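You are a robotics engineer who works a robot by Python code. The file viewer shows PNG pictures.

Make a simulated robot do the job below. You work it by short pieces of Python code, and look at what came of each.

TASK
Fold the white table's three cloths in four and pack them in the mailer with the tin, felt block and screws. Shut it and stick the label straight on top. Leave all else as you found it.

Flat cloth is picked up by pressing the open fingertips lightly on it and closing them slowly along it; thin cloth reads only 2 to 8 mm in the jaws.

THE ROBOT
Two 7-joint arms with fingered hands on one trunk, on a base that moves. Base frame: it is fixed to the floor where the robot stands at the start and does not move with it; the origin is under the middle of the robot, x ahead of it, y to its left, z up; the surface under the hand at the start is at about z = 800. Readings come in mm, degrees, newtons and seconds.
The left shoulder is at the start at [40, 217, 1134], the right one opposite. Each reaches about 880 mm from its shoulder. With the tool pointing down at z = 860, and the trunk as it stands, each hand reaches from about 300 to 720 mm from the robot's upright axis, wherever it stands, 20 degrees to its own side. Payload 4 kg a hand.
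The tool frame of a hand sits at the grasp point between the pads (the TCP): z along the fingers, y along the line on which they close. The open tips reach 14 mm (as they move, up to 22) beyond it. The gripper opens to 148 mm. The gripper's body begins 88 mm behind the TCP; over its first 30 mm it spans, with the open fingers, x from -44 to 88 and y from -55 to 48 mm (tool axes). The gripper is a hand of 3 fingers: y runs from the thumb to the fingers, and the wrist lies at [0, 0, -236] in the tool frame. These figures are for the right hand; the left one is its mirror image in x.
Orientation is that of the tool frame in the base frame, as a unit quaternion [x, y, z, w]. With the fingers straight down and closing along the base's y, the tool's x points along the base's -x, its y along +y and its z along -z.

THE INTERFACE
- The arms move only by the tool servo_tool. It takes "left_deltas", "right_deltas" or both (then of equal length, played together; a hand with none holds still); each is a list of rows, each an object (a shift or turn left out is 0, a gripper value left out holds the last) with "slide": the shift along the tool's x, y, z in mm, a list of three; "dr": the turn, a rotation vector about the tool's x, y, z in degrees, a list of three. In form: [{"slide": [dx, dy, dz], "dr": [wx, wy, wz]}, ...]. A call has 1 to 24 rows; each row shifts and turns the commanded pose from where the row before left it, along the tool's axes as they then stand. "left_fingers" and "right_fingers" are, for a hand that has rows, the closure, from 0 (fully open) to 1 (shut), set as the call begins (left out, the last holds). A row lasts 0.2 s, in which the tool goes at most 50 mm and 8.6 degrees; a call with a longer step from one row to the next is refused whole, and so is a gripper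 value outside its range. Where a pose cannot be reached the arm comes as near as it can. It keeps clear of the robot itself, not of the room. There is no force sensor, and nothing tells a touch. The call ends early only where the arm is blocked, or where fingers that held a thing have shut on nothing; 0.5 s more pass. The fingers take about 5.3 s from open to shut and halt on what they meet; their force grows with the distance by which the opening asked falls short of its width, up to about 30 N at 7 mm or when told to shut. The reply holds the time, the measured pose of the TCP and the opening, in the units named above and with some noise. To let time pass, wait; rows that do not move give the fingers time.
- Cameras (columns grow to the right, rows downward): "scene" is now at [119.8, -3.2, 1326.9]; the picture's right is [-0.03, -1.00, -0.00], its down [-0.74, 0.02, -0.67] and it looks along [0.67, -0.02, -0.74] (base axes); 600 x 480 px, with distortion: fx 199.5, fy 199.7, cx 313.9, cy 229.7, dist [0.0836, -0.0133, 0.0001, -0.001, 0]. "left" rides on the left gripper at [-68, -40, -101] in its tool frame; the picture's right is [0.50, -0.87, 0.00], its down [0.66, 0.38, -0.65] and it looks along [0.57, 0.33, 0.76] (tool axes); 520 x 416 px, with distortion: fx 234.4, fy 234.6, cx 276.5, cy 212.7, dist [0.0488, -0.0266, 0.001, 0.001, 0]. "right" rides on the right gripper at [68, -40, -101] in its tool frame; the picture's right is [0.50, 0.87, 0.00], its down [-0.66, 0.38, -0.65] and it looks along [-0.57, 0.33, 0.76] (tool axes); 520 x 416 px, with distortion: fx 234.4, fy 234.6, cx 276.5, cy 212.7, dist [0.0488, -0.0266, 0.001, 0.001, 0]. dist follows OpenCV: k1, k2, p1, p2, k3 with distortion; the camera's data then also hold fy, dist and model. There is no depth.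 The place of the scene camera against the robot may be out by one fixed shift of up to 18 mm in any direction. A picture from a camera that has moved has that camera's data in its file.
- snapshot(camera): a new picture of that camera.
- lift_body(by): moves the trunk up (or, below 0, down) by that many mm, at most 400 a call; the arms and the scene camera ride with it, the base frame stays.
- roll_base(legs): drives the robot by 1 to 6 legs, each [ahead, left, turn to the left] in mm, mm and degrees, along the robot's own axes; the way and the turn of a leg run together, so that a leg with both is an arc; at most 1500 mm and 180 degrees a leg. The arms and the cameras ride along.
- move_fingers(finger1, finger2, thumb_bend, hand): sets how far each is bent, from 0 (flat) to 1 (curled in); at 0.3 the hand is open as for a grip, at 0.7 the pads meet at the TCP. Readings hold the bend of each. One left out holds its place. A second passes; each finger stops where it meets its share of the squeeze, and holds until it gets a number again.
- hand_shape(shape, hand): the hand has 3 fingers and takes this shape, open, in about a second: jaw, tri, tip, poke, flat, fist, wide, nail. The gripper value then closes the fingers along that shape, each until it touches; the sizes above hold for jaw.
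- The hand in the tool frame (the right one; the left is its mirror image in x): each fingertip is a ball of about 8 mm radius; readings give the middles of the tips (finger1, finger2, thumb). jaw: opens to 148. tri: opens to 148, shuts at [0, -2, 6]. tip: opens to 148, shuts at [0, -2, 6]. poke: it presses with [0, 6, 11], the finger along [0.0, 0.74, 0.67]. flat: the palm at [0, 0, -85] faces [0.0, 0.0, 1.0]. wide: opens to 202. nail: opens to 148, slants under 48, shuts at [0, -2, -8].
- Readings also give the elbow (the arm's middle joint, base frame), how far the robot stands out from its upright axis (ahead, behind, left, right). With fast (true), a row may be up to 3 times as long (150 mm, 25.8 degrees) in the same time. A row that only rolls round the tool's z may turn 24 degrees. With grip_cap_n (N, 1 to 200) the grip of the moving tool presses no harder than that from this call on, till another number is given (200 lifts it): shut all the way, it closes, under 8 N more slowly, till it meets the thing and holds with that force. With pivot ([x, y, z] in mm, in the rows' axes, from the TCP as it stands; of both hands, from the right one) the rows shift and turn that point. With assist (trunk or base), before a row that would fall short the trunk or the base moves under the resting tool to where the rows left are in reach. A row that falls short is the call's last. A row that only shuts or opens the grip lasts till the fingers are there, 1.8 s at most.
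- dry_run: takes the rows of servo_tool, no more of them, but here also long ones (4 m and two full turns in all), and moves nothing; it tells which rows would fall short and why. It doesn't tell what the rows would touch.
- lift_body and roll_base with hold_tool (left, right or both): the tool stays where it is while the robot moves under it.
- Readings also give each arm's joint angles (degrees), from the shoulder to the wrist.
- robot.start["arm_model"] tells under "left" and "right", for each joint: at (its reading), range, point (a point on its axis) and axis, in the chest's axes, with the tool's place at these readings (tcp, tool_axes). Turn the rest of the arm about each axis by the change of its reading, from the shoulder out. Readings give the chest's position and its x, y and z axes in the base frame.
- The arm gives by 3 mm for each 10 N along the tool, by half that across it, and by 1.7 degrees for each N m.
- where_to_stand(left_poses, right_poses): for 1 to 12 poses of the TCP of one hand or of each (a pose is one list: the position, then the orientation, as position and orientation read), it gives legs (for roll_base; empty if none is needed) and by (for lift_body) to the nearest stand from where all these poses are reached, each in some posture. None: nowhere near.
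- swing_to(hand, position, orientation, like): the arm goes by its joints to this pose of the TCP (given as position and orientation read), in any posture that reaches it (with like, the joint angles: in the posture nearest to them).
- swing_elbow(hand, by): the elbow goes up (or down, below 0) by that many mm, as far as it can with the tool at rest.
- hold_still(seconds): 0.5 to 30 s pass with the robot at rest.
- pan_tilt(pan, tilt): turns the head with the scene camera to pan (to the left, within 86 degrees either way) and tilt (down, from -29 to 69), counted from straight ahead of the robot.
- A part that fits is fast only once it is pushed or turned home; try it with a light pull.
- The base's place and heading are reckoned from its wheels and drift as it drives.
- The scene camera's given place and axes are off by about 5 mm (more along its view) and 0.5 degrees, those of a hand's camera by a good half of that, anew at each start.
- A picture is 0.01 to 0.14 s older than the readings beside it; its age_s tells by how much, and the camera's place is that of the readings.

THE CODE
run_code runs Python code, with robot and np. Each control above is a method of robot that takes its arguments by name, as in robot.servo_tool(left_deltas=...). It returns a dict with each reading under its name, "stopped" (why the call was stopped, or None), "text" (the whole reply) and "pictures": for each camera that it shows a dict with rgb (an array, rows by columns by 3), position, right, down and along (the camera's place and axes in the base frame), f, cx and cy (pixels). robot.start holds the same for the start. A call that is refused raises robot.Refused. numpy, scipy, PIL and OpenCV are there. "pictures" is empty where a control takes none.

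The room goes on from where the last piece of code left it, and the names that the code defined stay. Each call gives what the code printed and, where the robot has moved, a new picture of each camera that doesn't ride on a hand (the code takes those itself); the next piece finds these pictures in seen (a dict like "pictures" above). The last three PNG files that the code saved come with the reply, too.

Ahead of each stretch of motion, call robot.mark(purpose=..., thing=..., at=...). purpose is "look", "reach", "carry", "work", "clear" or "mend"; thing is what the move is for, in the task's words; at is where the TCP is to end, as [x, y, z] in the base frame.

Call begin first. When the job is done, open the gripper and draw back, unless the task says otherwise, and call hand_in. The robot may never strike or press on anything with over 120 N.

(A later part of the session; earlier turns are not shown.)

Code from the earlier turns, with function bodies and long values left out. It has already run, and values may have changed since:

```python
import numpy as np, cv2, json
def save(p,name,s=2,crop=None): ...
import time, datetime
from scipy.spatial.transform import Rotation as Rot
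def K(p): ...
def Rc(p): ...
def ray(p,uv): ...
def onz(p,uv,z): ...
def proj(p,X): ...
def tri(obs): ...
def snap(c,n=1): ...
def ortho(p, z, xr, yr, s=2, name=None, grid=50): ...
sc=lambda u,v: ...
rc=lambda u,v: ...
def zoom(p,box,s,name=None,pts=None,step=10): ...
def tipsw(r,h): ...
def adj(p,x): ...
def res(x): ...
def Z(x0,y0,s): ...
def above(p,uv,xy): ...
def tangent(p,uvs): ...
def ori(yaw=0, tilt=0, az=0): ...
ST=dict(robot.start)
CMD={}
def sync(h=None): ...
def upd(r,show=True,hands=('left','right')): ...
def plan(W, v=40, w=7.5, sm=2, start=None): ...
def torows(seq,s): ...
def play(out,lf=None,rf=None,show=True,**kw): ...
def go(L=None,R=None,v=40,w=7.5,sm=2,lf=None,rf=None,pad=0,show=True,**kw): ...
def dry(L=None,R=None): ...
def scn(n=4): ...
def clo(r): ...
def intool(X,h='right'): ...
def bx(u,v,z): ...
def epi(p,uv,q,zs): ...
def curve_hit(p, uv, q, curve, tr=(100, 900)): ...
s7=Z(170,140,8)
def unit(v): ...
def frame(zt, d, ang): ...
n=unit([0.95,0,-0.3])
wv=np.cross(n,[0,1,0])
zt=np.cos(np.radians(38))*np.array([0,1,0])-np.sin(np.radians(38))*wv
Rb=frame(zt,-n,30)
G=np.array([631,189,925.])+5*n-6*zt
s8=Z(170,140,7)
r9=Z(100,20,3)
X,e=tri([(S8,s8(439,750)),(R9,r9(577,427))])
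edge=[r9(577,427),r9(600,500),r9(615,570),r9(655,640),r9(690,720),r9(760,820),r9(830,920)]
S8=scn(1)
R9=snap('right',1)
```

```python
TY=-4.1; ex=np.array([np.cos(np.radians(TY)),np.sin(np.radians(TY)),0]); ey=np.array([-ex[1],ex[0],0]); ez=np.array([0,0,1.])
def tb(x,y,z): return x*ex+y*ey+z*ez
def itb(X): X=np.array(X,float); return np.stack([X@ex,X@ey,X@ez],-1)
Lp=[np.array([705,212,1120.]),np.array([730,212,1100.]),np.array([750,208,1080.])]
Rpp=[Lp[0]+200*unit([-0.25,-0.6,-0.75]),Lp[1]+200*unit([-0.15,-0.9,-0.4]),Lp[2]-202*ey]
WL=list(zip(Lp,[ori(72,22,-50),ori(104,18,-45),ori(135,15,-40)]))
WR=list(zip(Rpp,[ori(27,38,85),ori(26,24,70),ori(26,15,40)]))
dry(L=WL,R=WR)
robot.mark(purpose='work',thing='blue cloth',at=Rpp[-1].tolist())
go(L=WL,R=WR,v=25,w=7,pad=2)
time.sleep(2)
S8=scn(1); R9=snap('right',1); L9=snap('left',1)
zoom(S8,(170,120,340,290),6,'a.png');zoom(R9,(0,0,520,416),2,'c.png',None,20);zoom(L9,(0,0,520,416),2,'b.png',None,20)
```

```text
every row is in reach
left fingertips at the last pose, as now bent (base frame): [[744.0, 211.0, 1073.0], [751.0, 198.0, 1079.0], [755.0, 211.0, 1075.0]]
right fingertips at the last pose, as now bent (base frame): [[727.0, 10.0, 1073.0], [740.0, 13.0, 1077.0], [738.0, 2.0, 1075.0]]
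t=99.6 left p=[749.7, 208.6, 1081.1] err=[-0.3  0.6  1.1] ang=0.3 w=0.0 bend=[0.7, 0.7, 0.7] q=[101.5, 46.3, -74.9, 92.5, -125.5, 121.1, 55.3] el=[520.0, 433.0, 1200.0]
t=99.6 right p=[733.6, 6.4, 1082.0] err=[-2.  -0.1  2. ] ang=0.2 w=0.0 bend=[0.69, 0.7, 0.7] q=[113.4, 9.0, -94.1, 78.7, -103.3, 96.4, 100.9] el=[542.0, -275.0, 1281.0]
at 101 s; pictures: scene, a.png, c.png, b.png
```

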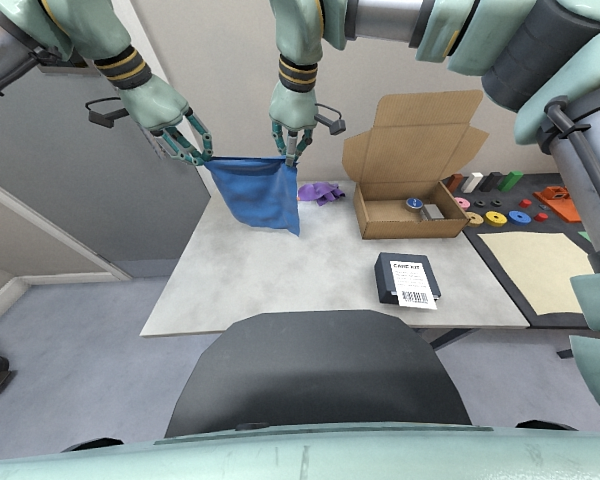

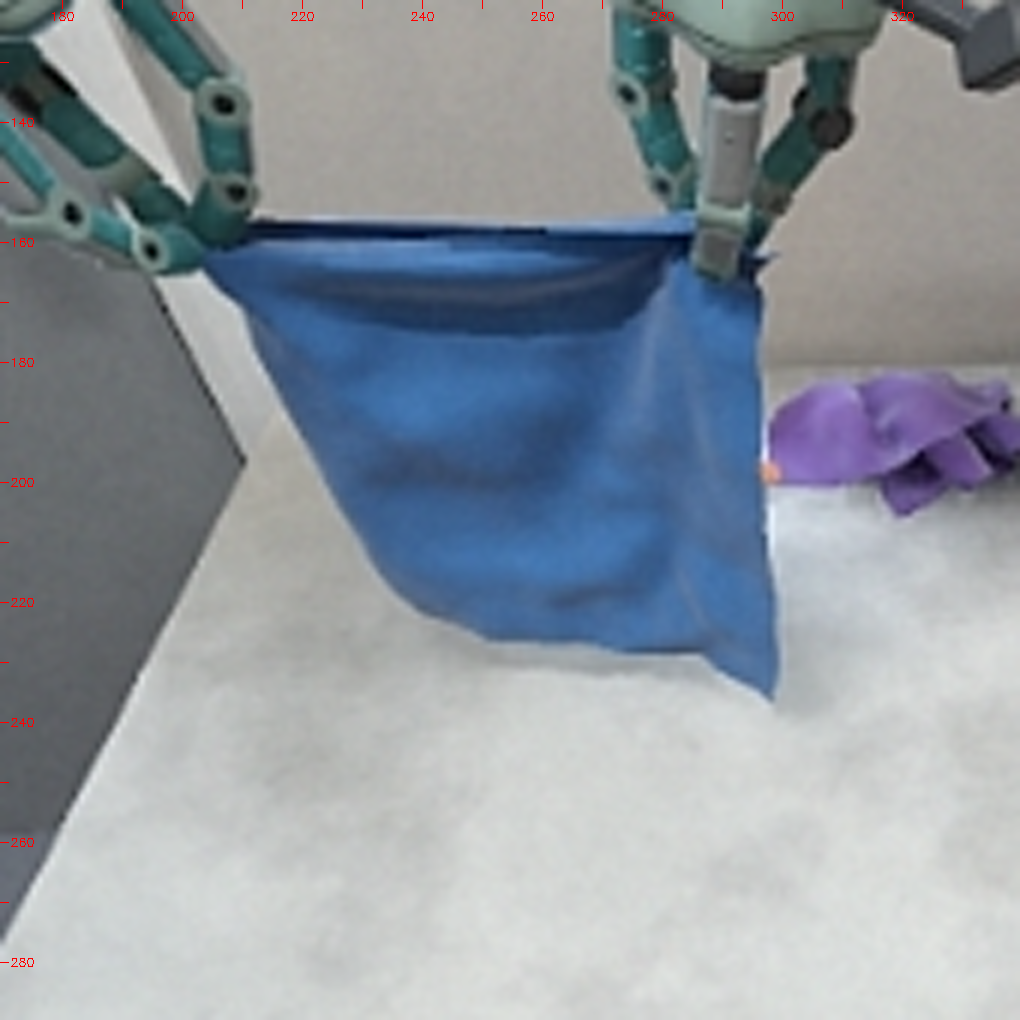

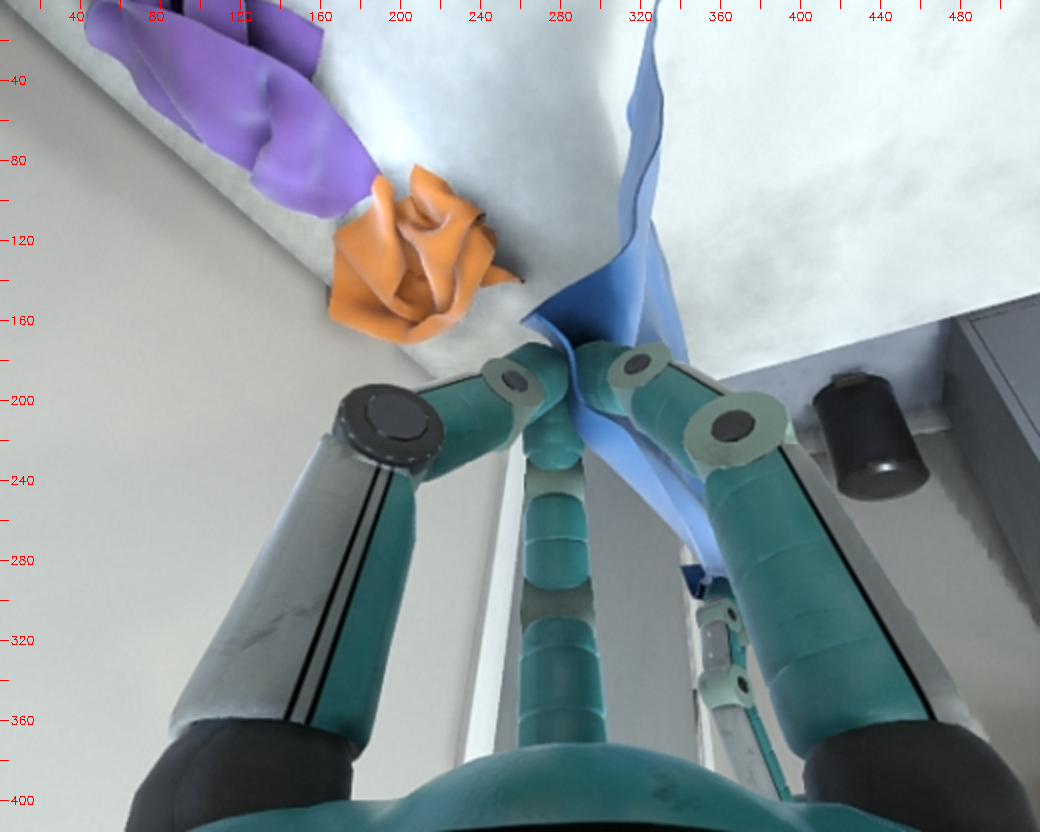

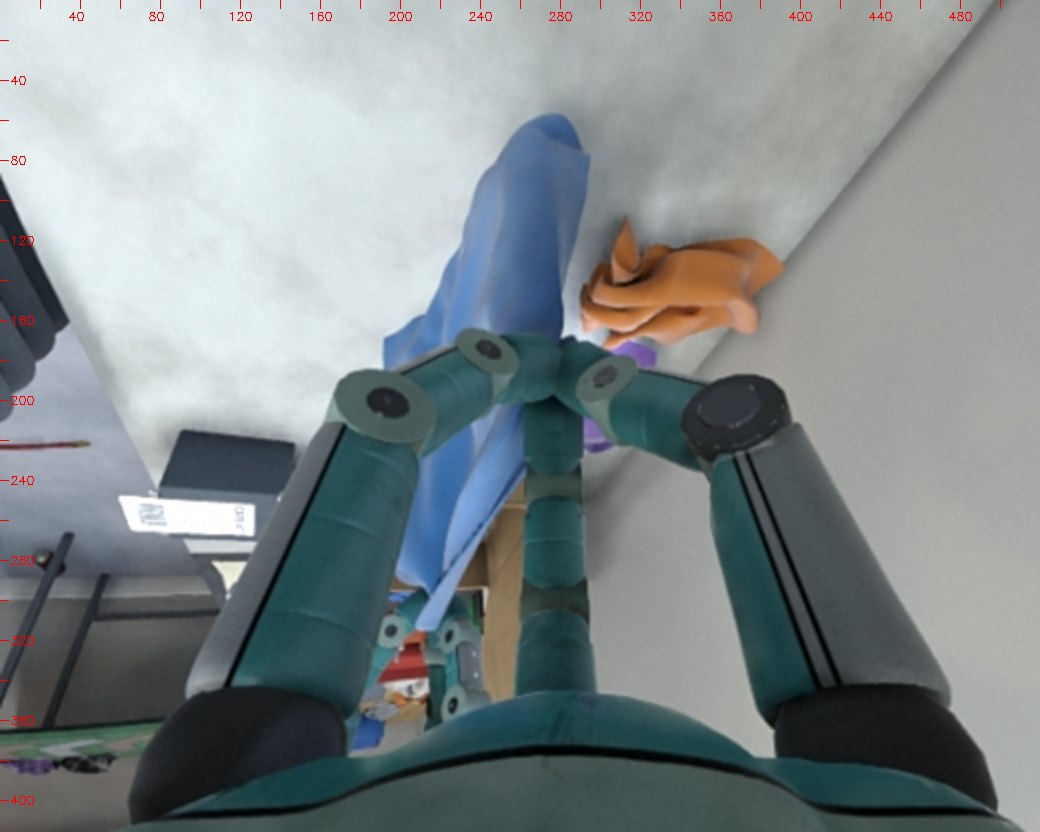

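```python
YL,YR=itb(CMD['left'][0])[1],itb(CMD['right'][0])[1]; print(itb(CMD['left'][0]),itb(CMD['right'][0]))
path=[(735,1045,12),(690,1000,9),(610,925,4),(540,872,0)]
WL=[(tb(x,YL,z),ori(135,t+4,-60)) for x,z,t in path]; WR=[(tb(x,YR,z),ori(26,t+4,60)) for x,z,t in path]
dry(L=WL,R=WR)
robot.mark(purpose='work',thing='blue cloth',at=WR[-1][0].tolist())
go(L=WL,R=WR,v=22,pad=1)
S8=scn(2); R9=snap('right',2); L9=snap('left',2)
ortho(S8,802,(480,860),(-80,330),2.5,'a.png',25);ortho(R9,802,(480,860),(-80,330),2.5,'c.png',25);ortho(L9,802,(480,860),(-80,330),2.5,'b.png',25)
```

```text
[ 733.2  261.1 1080. ] [ 733.2   59.1 1080. ]
every row is in reach
left fingertips at the last pose, as now bent (base frame): [[551.0, 225.0, 866.0], [559.0, 213.0, 869.0], [562.0, 226.0, 867.0]]
right fingertips at the last pose, as now bent (base frame): [[534.0, 23.0, 865.0], [549.0, 25.0, 867.0], [545.0, 14.0, 866.0]]
t=104.8 left p=[556.8, 222.0, 872.7] err=[-0.5  0.2  0.7] ang=0.1 w=0.0 bend=[0.7, 0.7, 0.7] q=[73.5, 61.0, -76.1, 135.7, -133.7, 111.6, 86.0] el=[454.0, 498.0, 1088.0]
t=104.8 right p=[541.4, 19.7, 873.3] err=[-1.4 -0.6  1.3] ang=0.4 w=0.0 bend=[0.69, 0.7, 0.7] q=[96.1, 7.1, -101.9, 117.1, -119.3, 88.9, 144.2] el=[571.0, -265.0, 1171.0]
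at 105 s; pictures: scene, a.png, c.png, b.png
```

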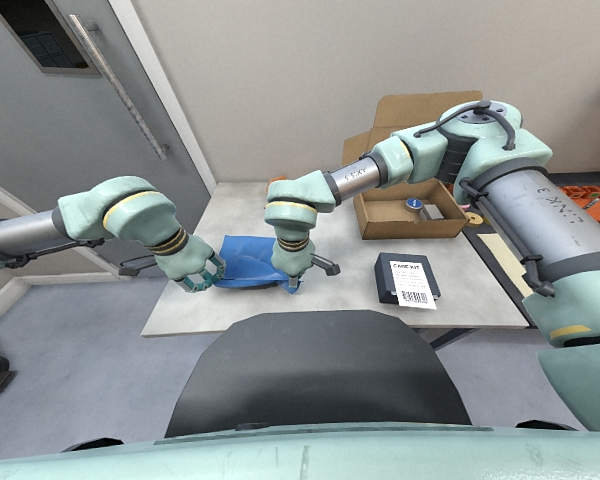

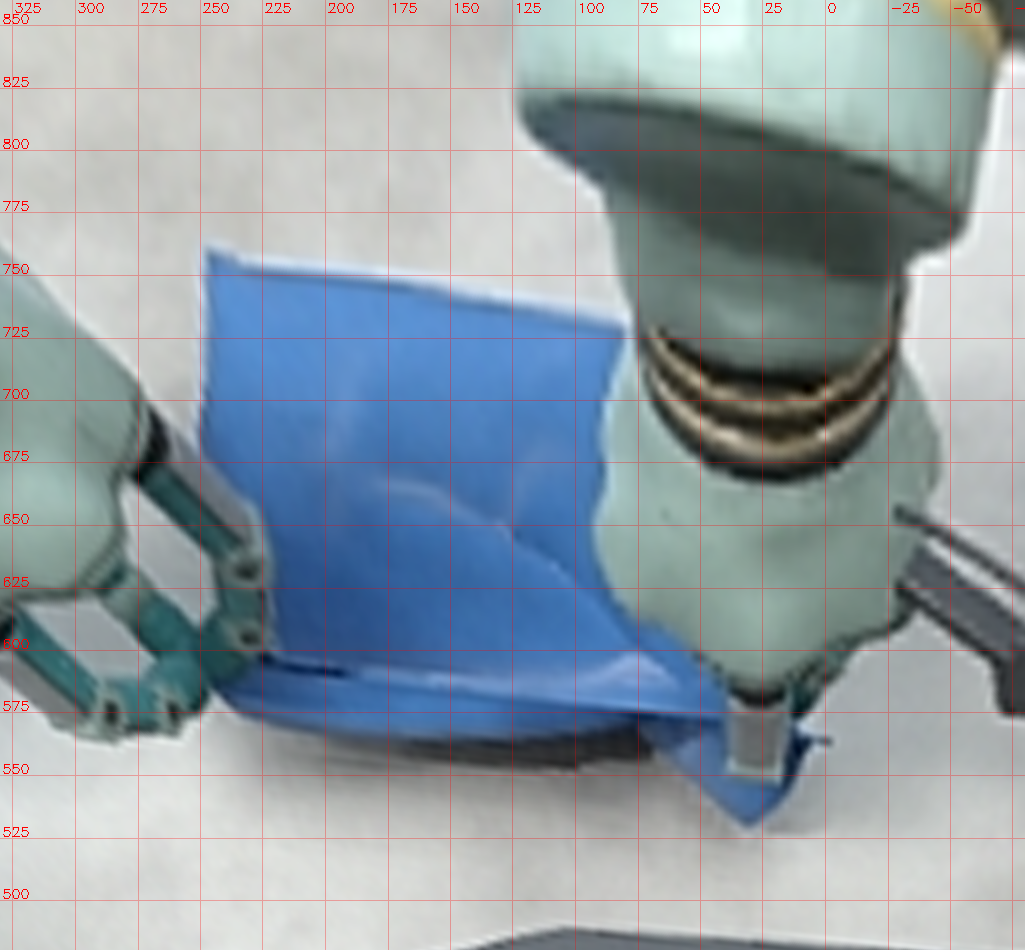

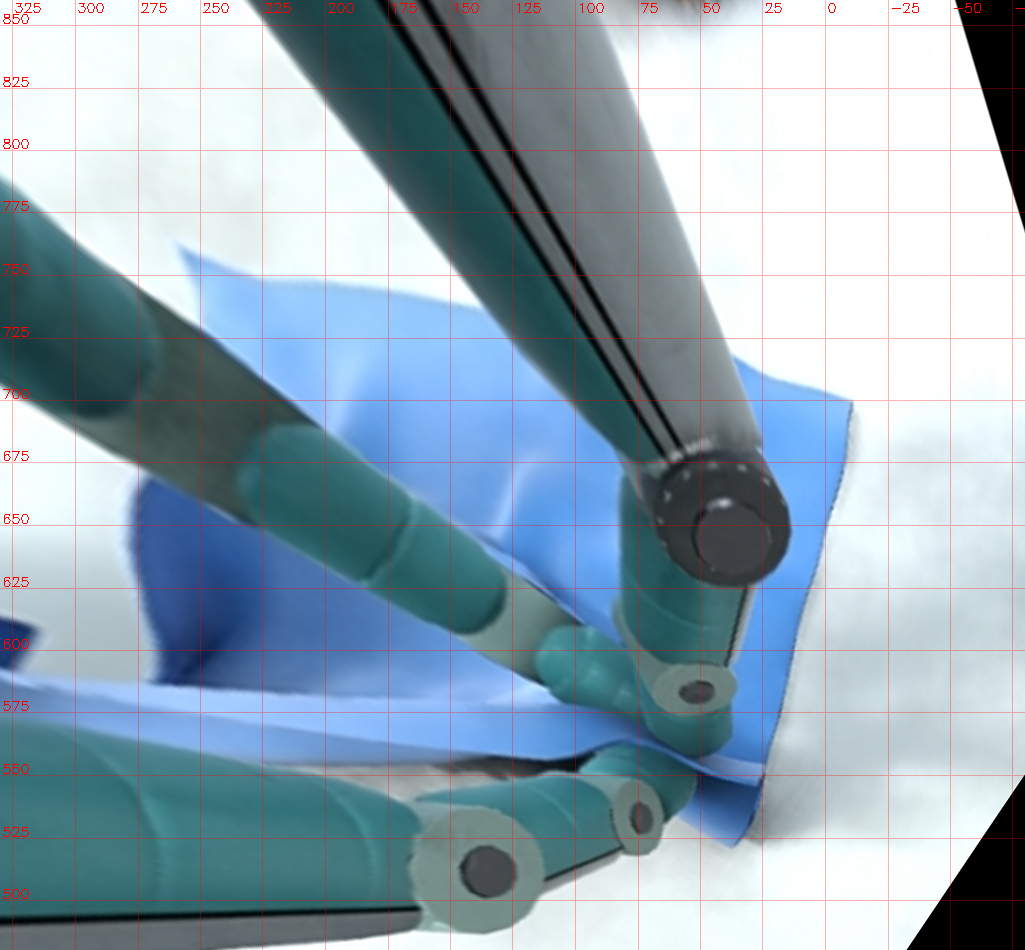

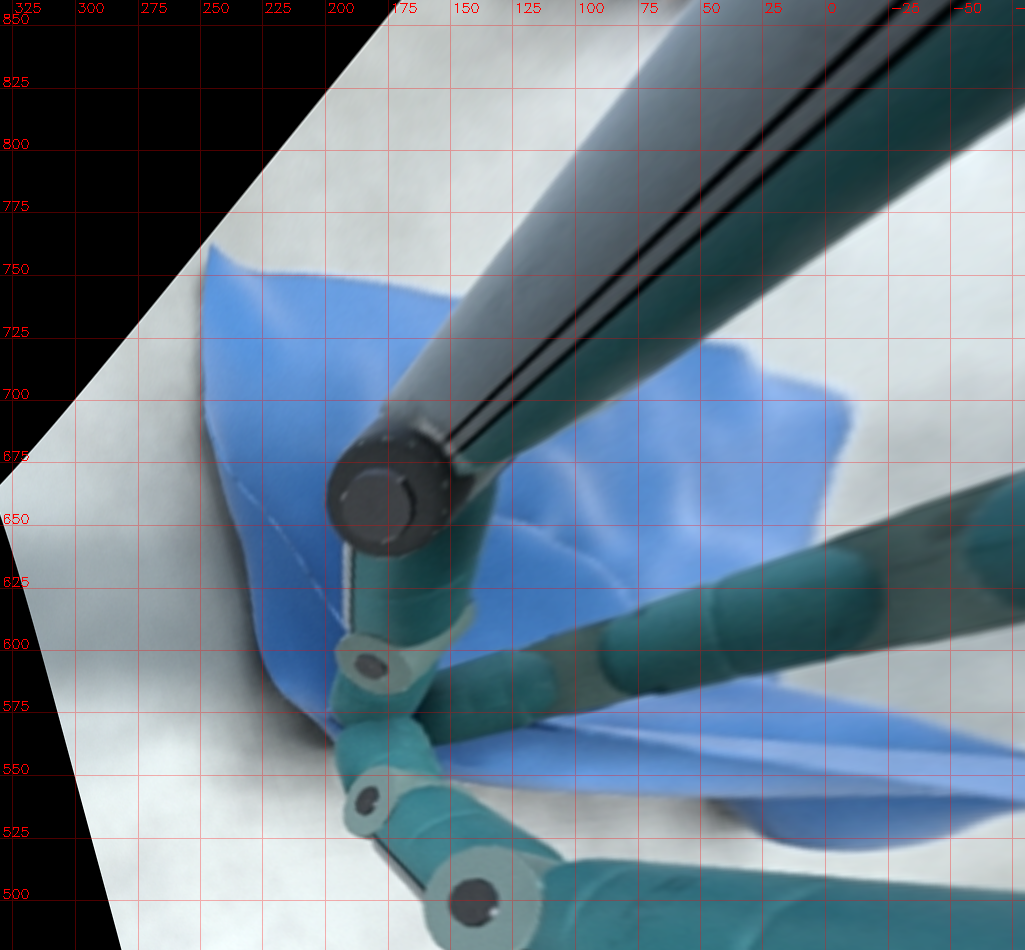

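```python
Cc=np.array([760,247,0.]); Dc=np.array([699,-11,0.]); e2=unit(Cc-Dc); e1=np.array([e2[1],-e2[0],0])
TL=Cc-22*e1-38*e2; TR=Dc-20*e1+22*e2; print(TL,TR,np.linalg.norm(TL-TR))
arc=[(-110,84),(-55,72),(-18,48),(-4,30)]
WL=[(TL+s*e1+(806+h)*ez,ori(128,3,-90)) for s,h in arc]; WR=[(TR+s*e1+(806+h)*ez,ori(19,3,90)) for s,h in arc]
robot.mark(purpose='work',thing='blue cloth',at=(TR+822*ez).tolist())
go(L=WL,R=WR,v=20,pad=1)
S8=scn(2); R9=snap('right',2); L9=snap('left',2)
zoom(S8,(190,200,330,300),8,'a.png');zoom(R9,(100,20,460,380),3,'c.png',proj(R9,[Dc+802*ez,Cc+802*ez]));zoom(L9,(100,20,460,380),3,'b.png',proj(L9,[Dc+802*ez,Cc+802*ez]))
```

```text
[729.8 215.1   0. ] [684.6  15.    0. ] 205.12293385875924
t=107.6 left p=[725.8, 216.7, 836.7] err=[-0.2  0.7  0.7] ang=0.1 w=0.0 bend=[0.7, 0.7, 0.7] q=[76.9, 45.3, -81.1, 93.8, -131.3, 106.2, 56.0] el=[525.0, 427.0, 1080.0]
t=107.6 right p=[680.0, 16.1, 838.2] err=[-0.7  0.2  2.2] ang=0.4 w=0.0 bend=[0.69, 0.7, 0.7] q=[91.7, 4.5, -104.3, 83.6, -111.6, 87.0, 119.7] el=[574.0, -249.0, 1142.0]
at 108 s; pictures: scene, a.png, c.png, b.png
```

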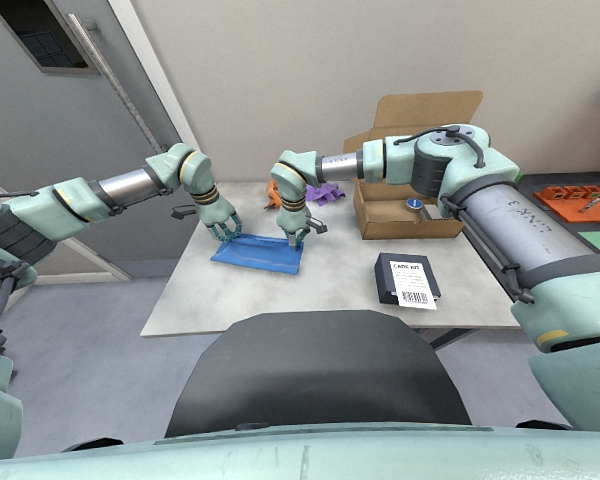

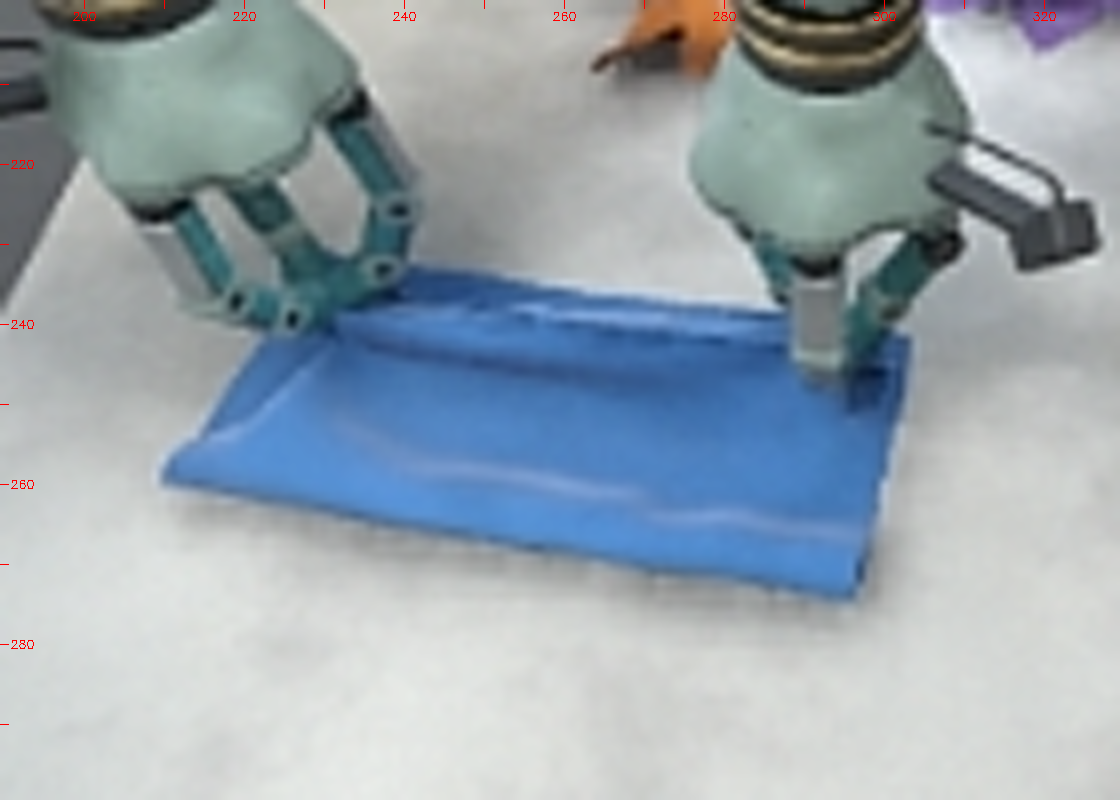

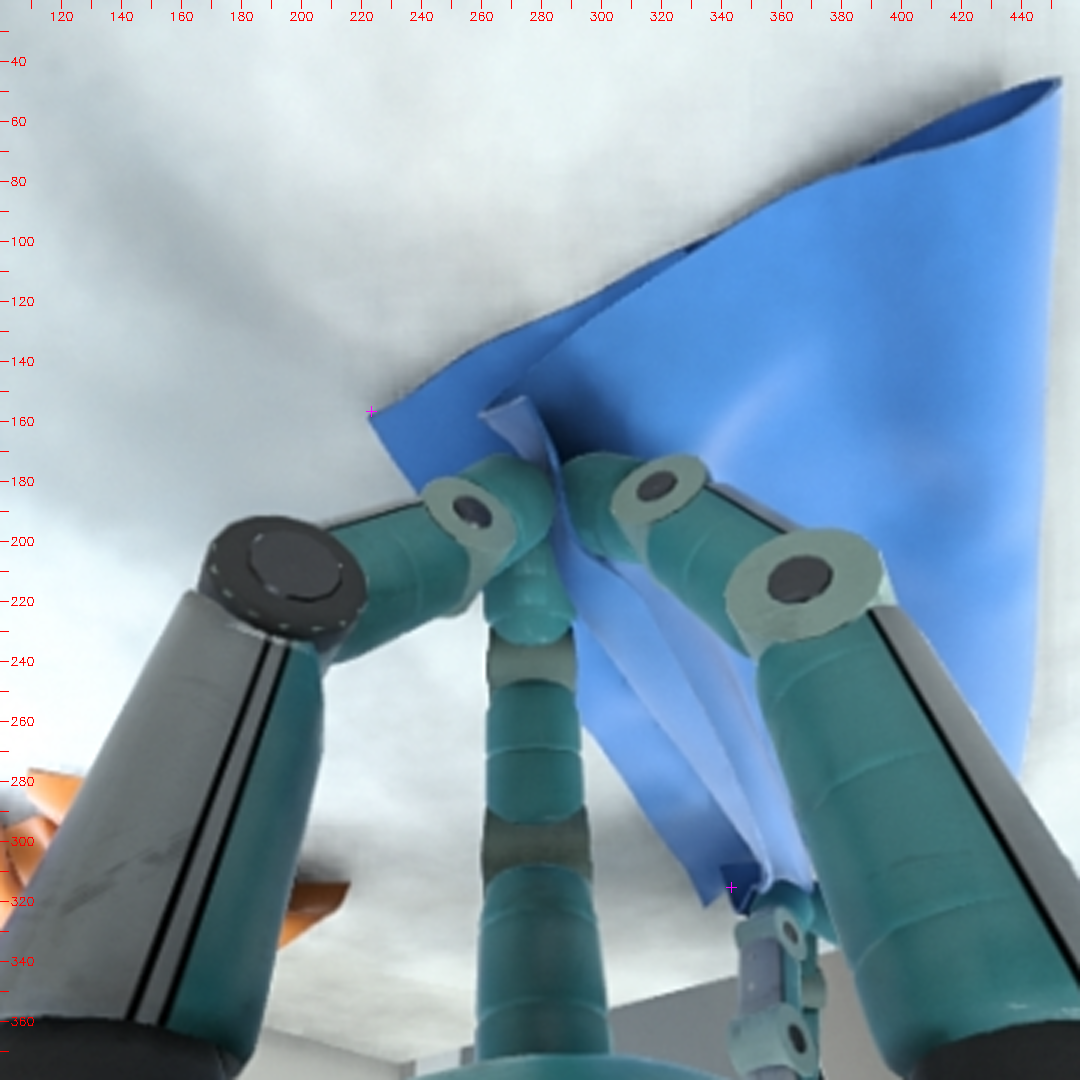

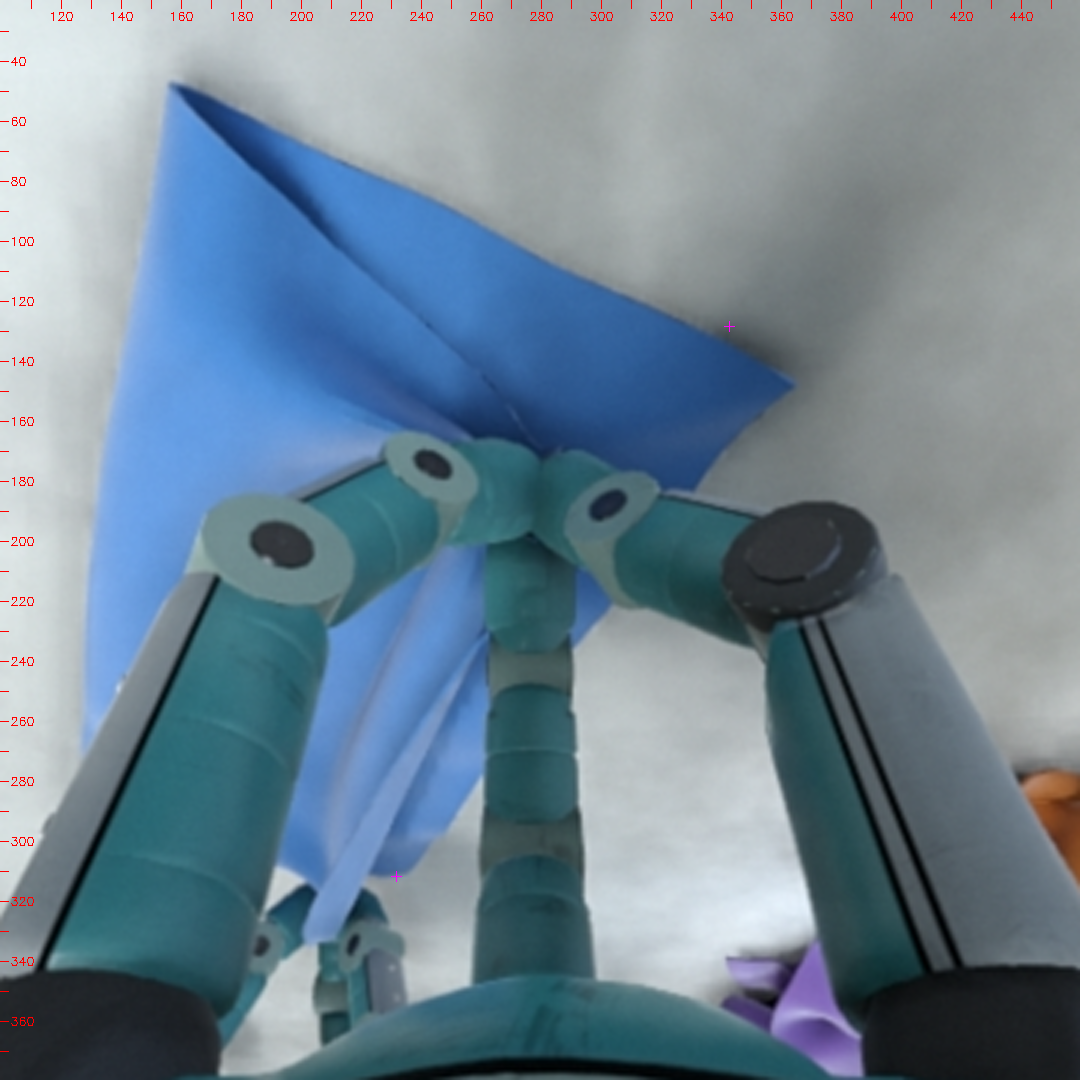

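```python
h3=Z(100,20,3)
print('C',onz(L9,[h3(795,383)],802),onz(R9,[h3(707,906)],802),tri([(L9,h3(795,383)),(R9,h3(707,906))]))
print('D',onz(R9,[h3(369,417)],802))
print('fold L',onz(L9,[h3(170,83)],808),'fold R',onz(R9,[h3(1061,78)],808))
print('left flap', [itb(x) for x in [tri([(R9,h3(720,866)),(S8,(229,233))])[0]]])
ortho(L9,804,(540,800),(120,320),4,'b.png',20);ortho(R9,804,(540,800),(-60,140),4,'c.png',20);ortho(S8,806,(520,800),(-80,320),3,'a.png',20)
```

```text
C [[777.2 237.4 802. ]] [[777.8 256.2 802. ]] (array([772.1, 241.5, 809.1]), [[-2.4, -1.5], [-0.9, 0.9]])
D [[700.4 -10.5 802. ]]
fold L [[663.7 272.7 808. ]] fold R [[576.5  19.  808. ]]
left flap [array([741.5, 287.2, 801.2])]
at 108 s; pictures: b.png, c.png, a.png
```

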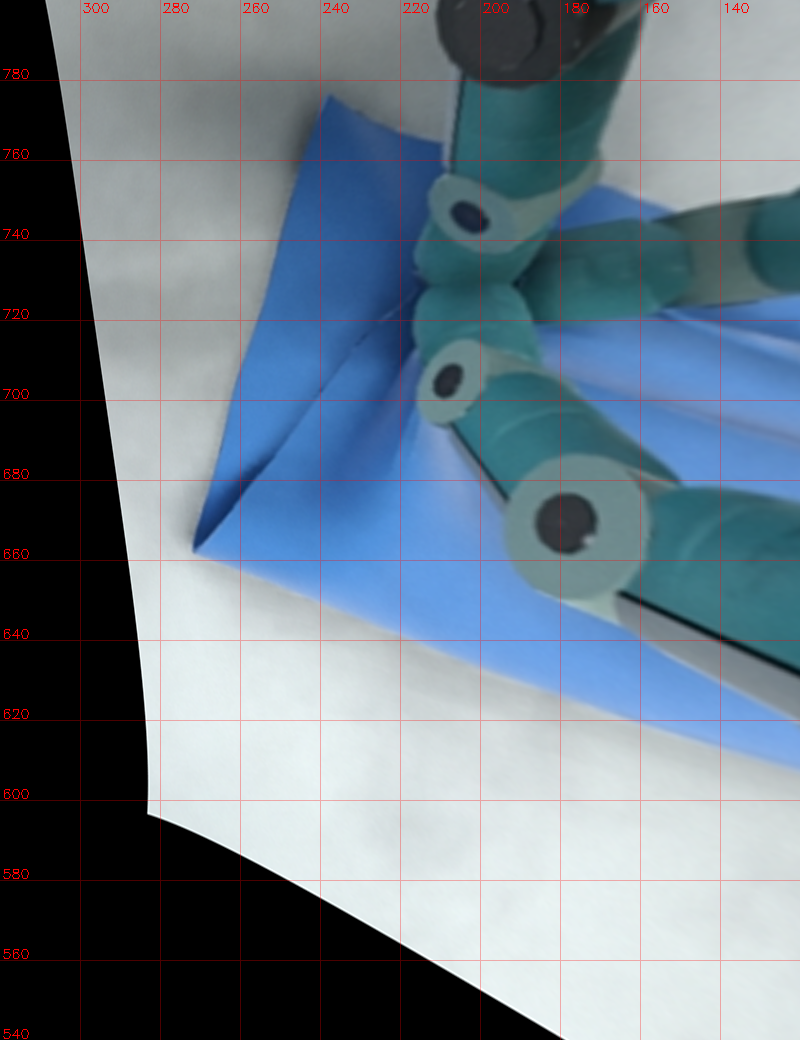

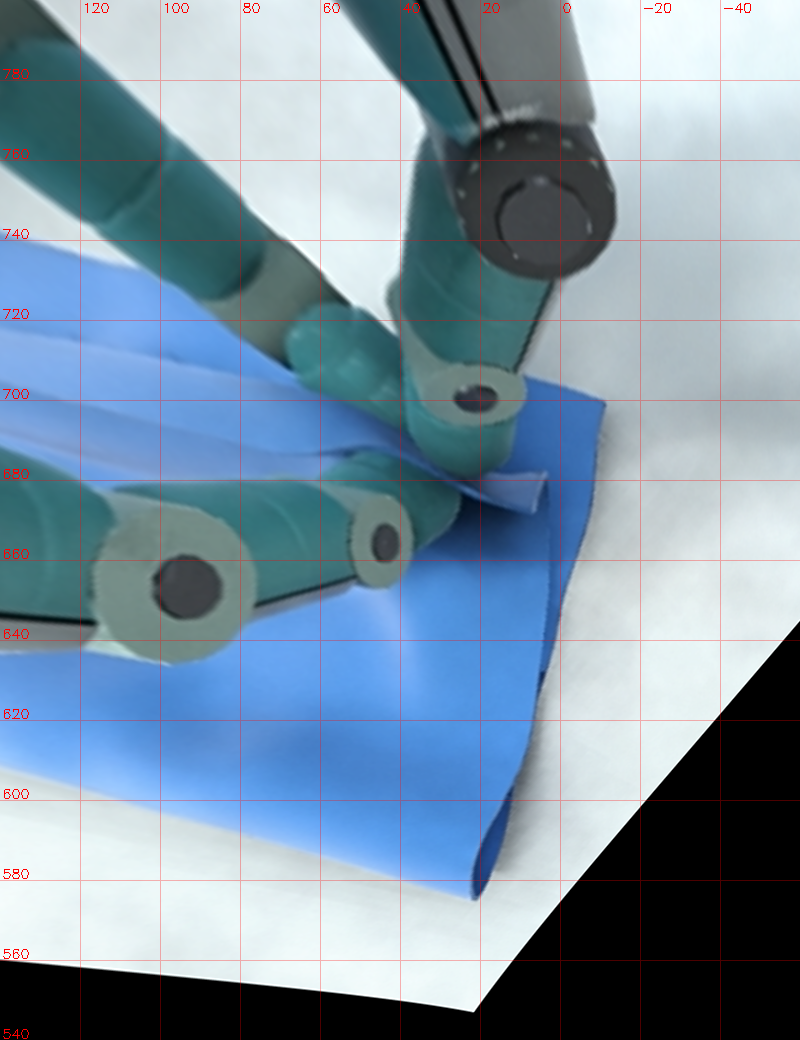

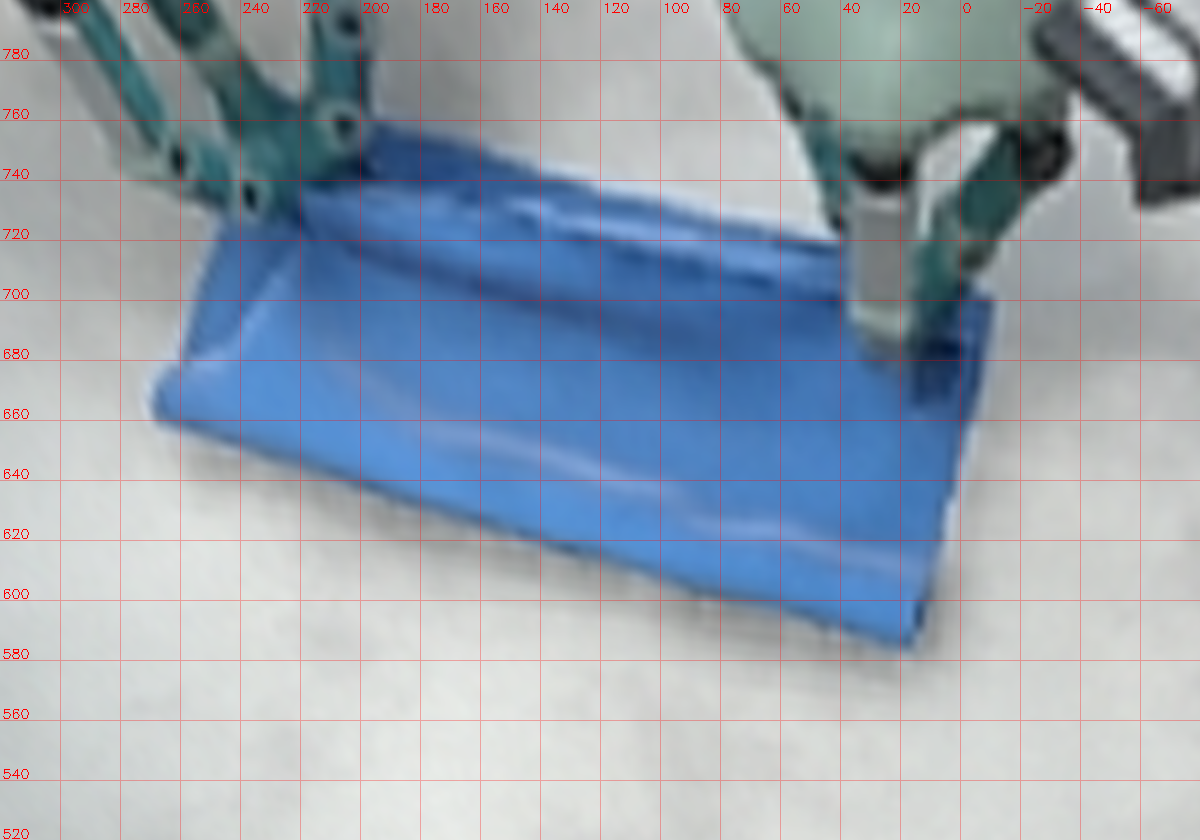

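```python
pl=CMD['left'][0]*[1,1,0]+14*e2-1*e1; pr=CMD['right'][0]*[1,1,0]+3*e1
go(L=[(pl+821*ez,None)],R=[(pr+820*ez,None)],v=12)
L9=snap('left',1); zoom(L9,(100,20,460,380),2.5,'a.png')
robot.mark(purpose='clear',thing='blue cloth',at=(pr+900*ez).tolist())
go(L=[(None,None)],R=[(None,None)],sm=0,lf=clo(24),rf=clo(24))
go(L=[(pl+5*e1+860*ez,None)],R=[(pr+5*e1+860*ez,None)],v=20)
R9=snap('right',2); L9=snap('left',2)
ortho(L9,804,(540,820),(120,320),4,'b.png',20);ortho(R9,804,(540,820),(-60,140),4,'c.png',20)
```

```text
t=108.9 left p=[727.5, 228.0, 823.1] err=[-0.7 -1.9  2.1] ang=0.3 w=0.0 bend=[0.7, 0.7, 0.7] q=[75.2, 46.2, -81.0, 92.5, -131.1, 104.1, 54.6] el=[519.0, 432.0, 1073.0]
t=108.9 right p=[682.6, 16.9, 822.1] err=[-1.   1.7  2.1] ang=0.5 w=0.0 bend=[0.69, 0.7, 0.7] q=[89.9, 4.1, -104.9, 82.1, -112.3, 85.6, 119.5] el=[574.0, -247.0, 1130.0]
t=110.2 left p=[728.0, 230.8, 821.5] err=[-0.2  0.9  0.5] ang=0.2 w=31.8 bend=[0.61, 0.61, 0.61] q=[75.2, 46.4, -81.1, 92.4, -131.3, 104.1, 54.6] el=[519.0, 432.0, 1073.0]
t=110.2 right p=[682.6, 14.8, 821.8] err=[-1.  -0.4  1.8] ang=0.4 w=32.5 bend=[0.61, 0.61, 0.61] q=[90.0, 4.3, -105.0, 82.4, -112.4, 85.8, 119.5] el=[574.0, -248.0, 1131.0]
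t=111.6 left p=[732.6, 230.0, 860.8] err=[-0.5  1.3  0.8] ang=0.1 w=31.8 bend=[0.61, 0.61, 0.61] q=[80.0, 46.3, -81.4, 92.5, -130.0, 108.5, 52.7] el=[524.0, 432.0, 1096.0]
t=111.6 right p=[687.5, 13.5, 861.5] err=[-1.  -0.6  1.5] ang=0.4 w=32.2 bend=[0.61, 0.61, 0.61] q=[94.0, 4.8, -103.4, 82.6, -109.9, 88.9, 117.3] el=[573.0, -251.0, 1157.0]
at 112 s; pictures: scene, a.png, b.png, c.png
```

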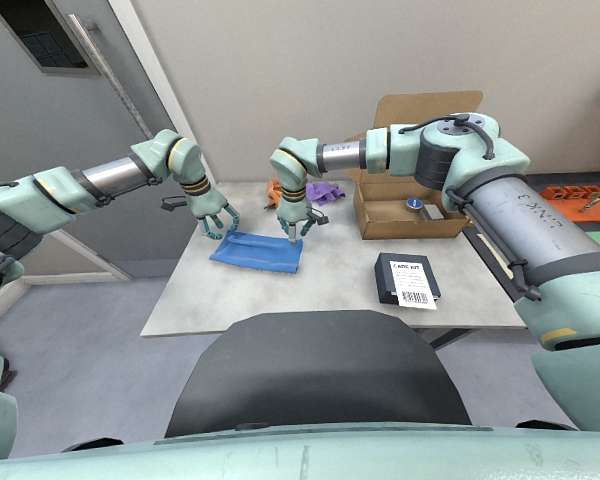

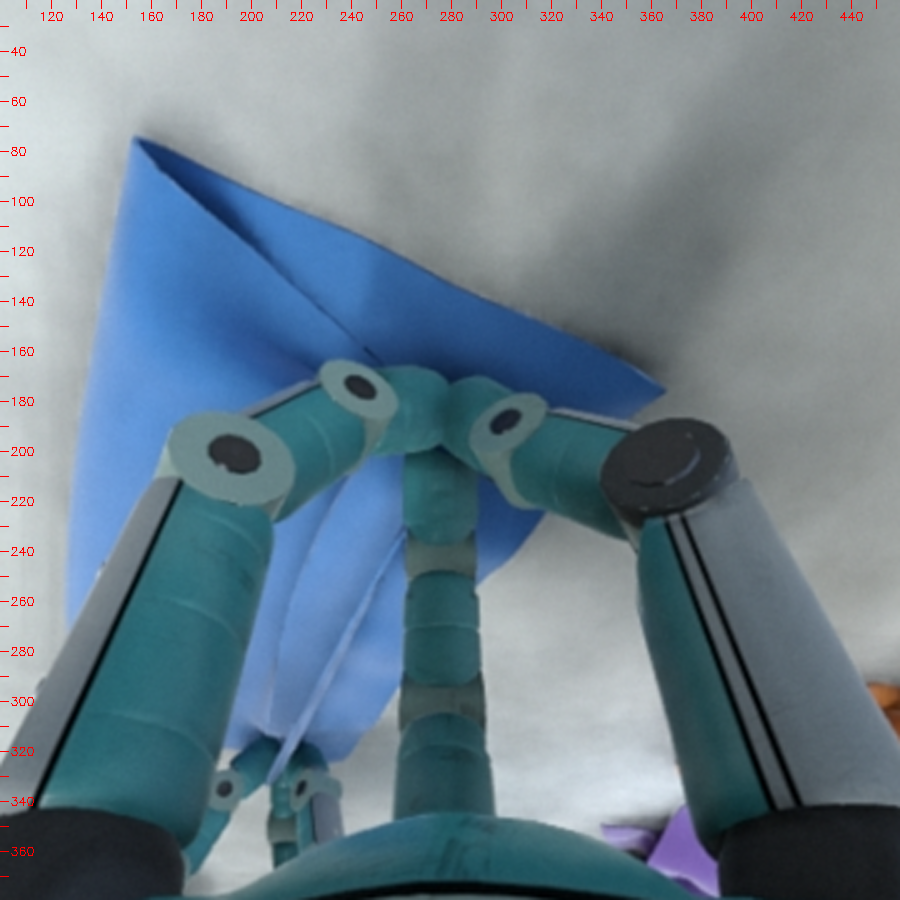

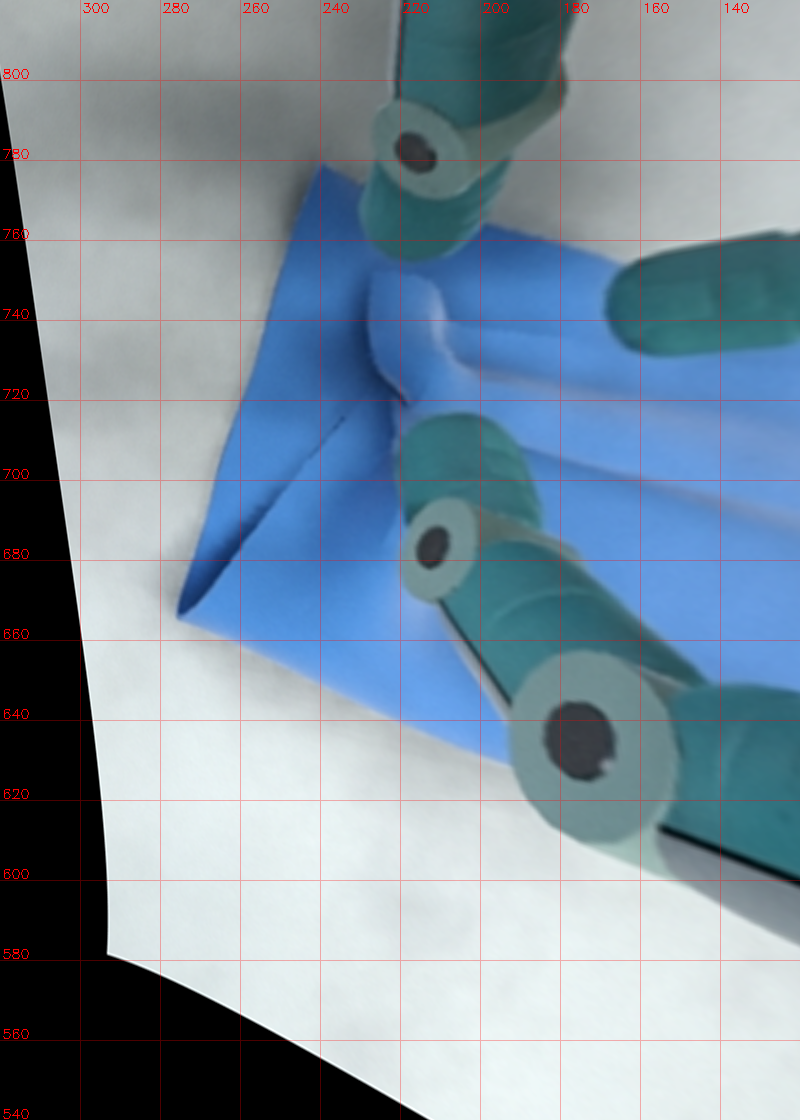

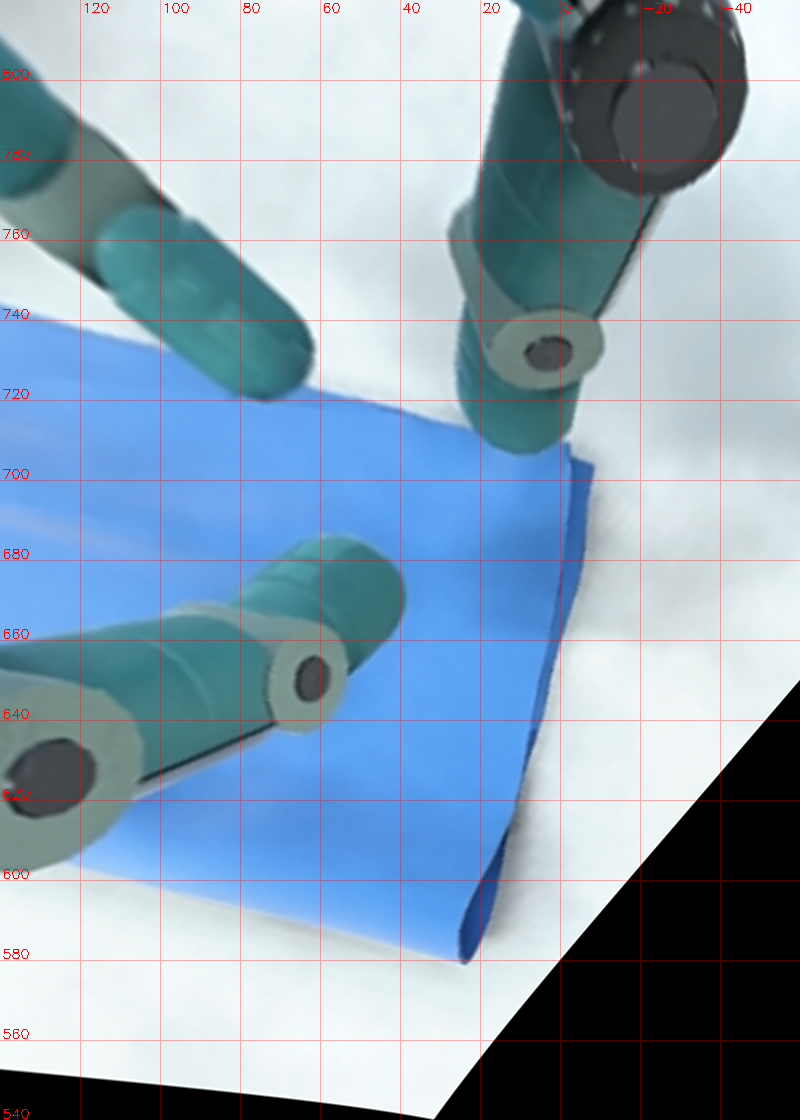

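```python
L9=snap('left',6); R9=snap('right',6); S8=scn(8)
zoom(L9,(200,90,350,230),8,'a.png'); zoom(R9,(290,220,390,330),9,'b.png'); zoom(S8,(200,215,270,275),16,'c.png')
```

```text
at 112 s; pictures: a.png, b.png, c.png
```

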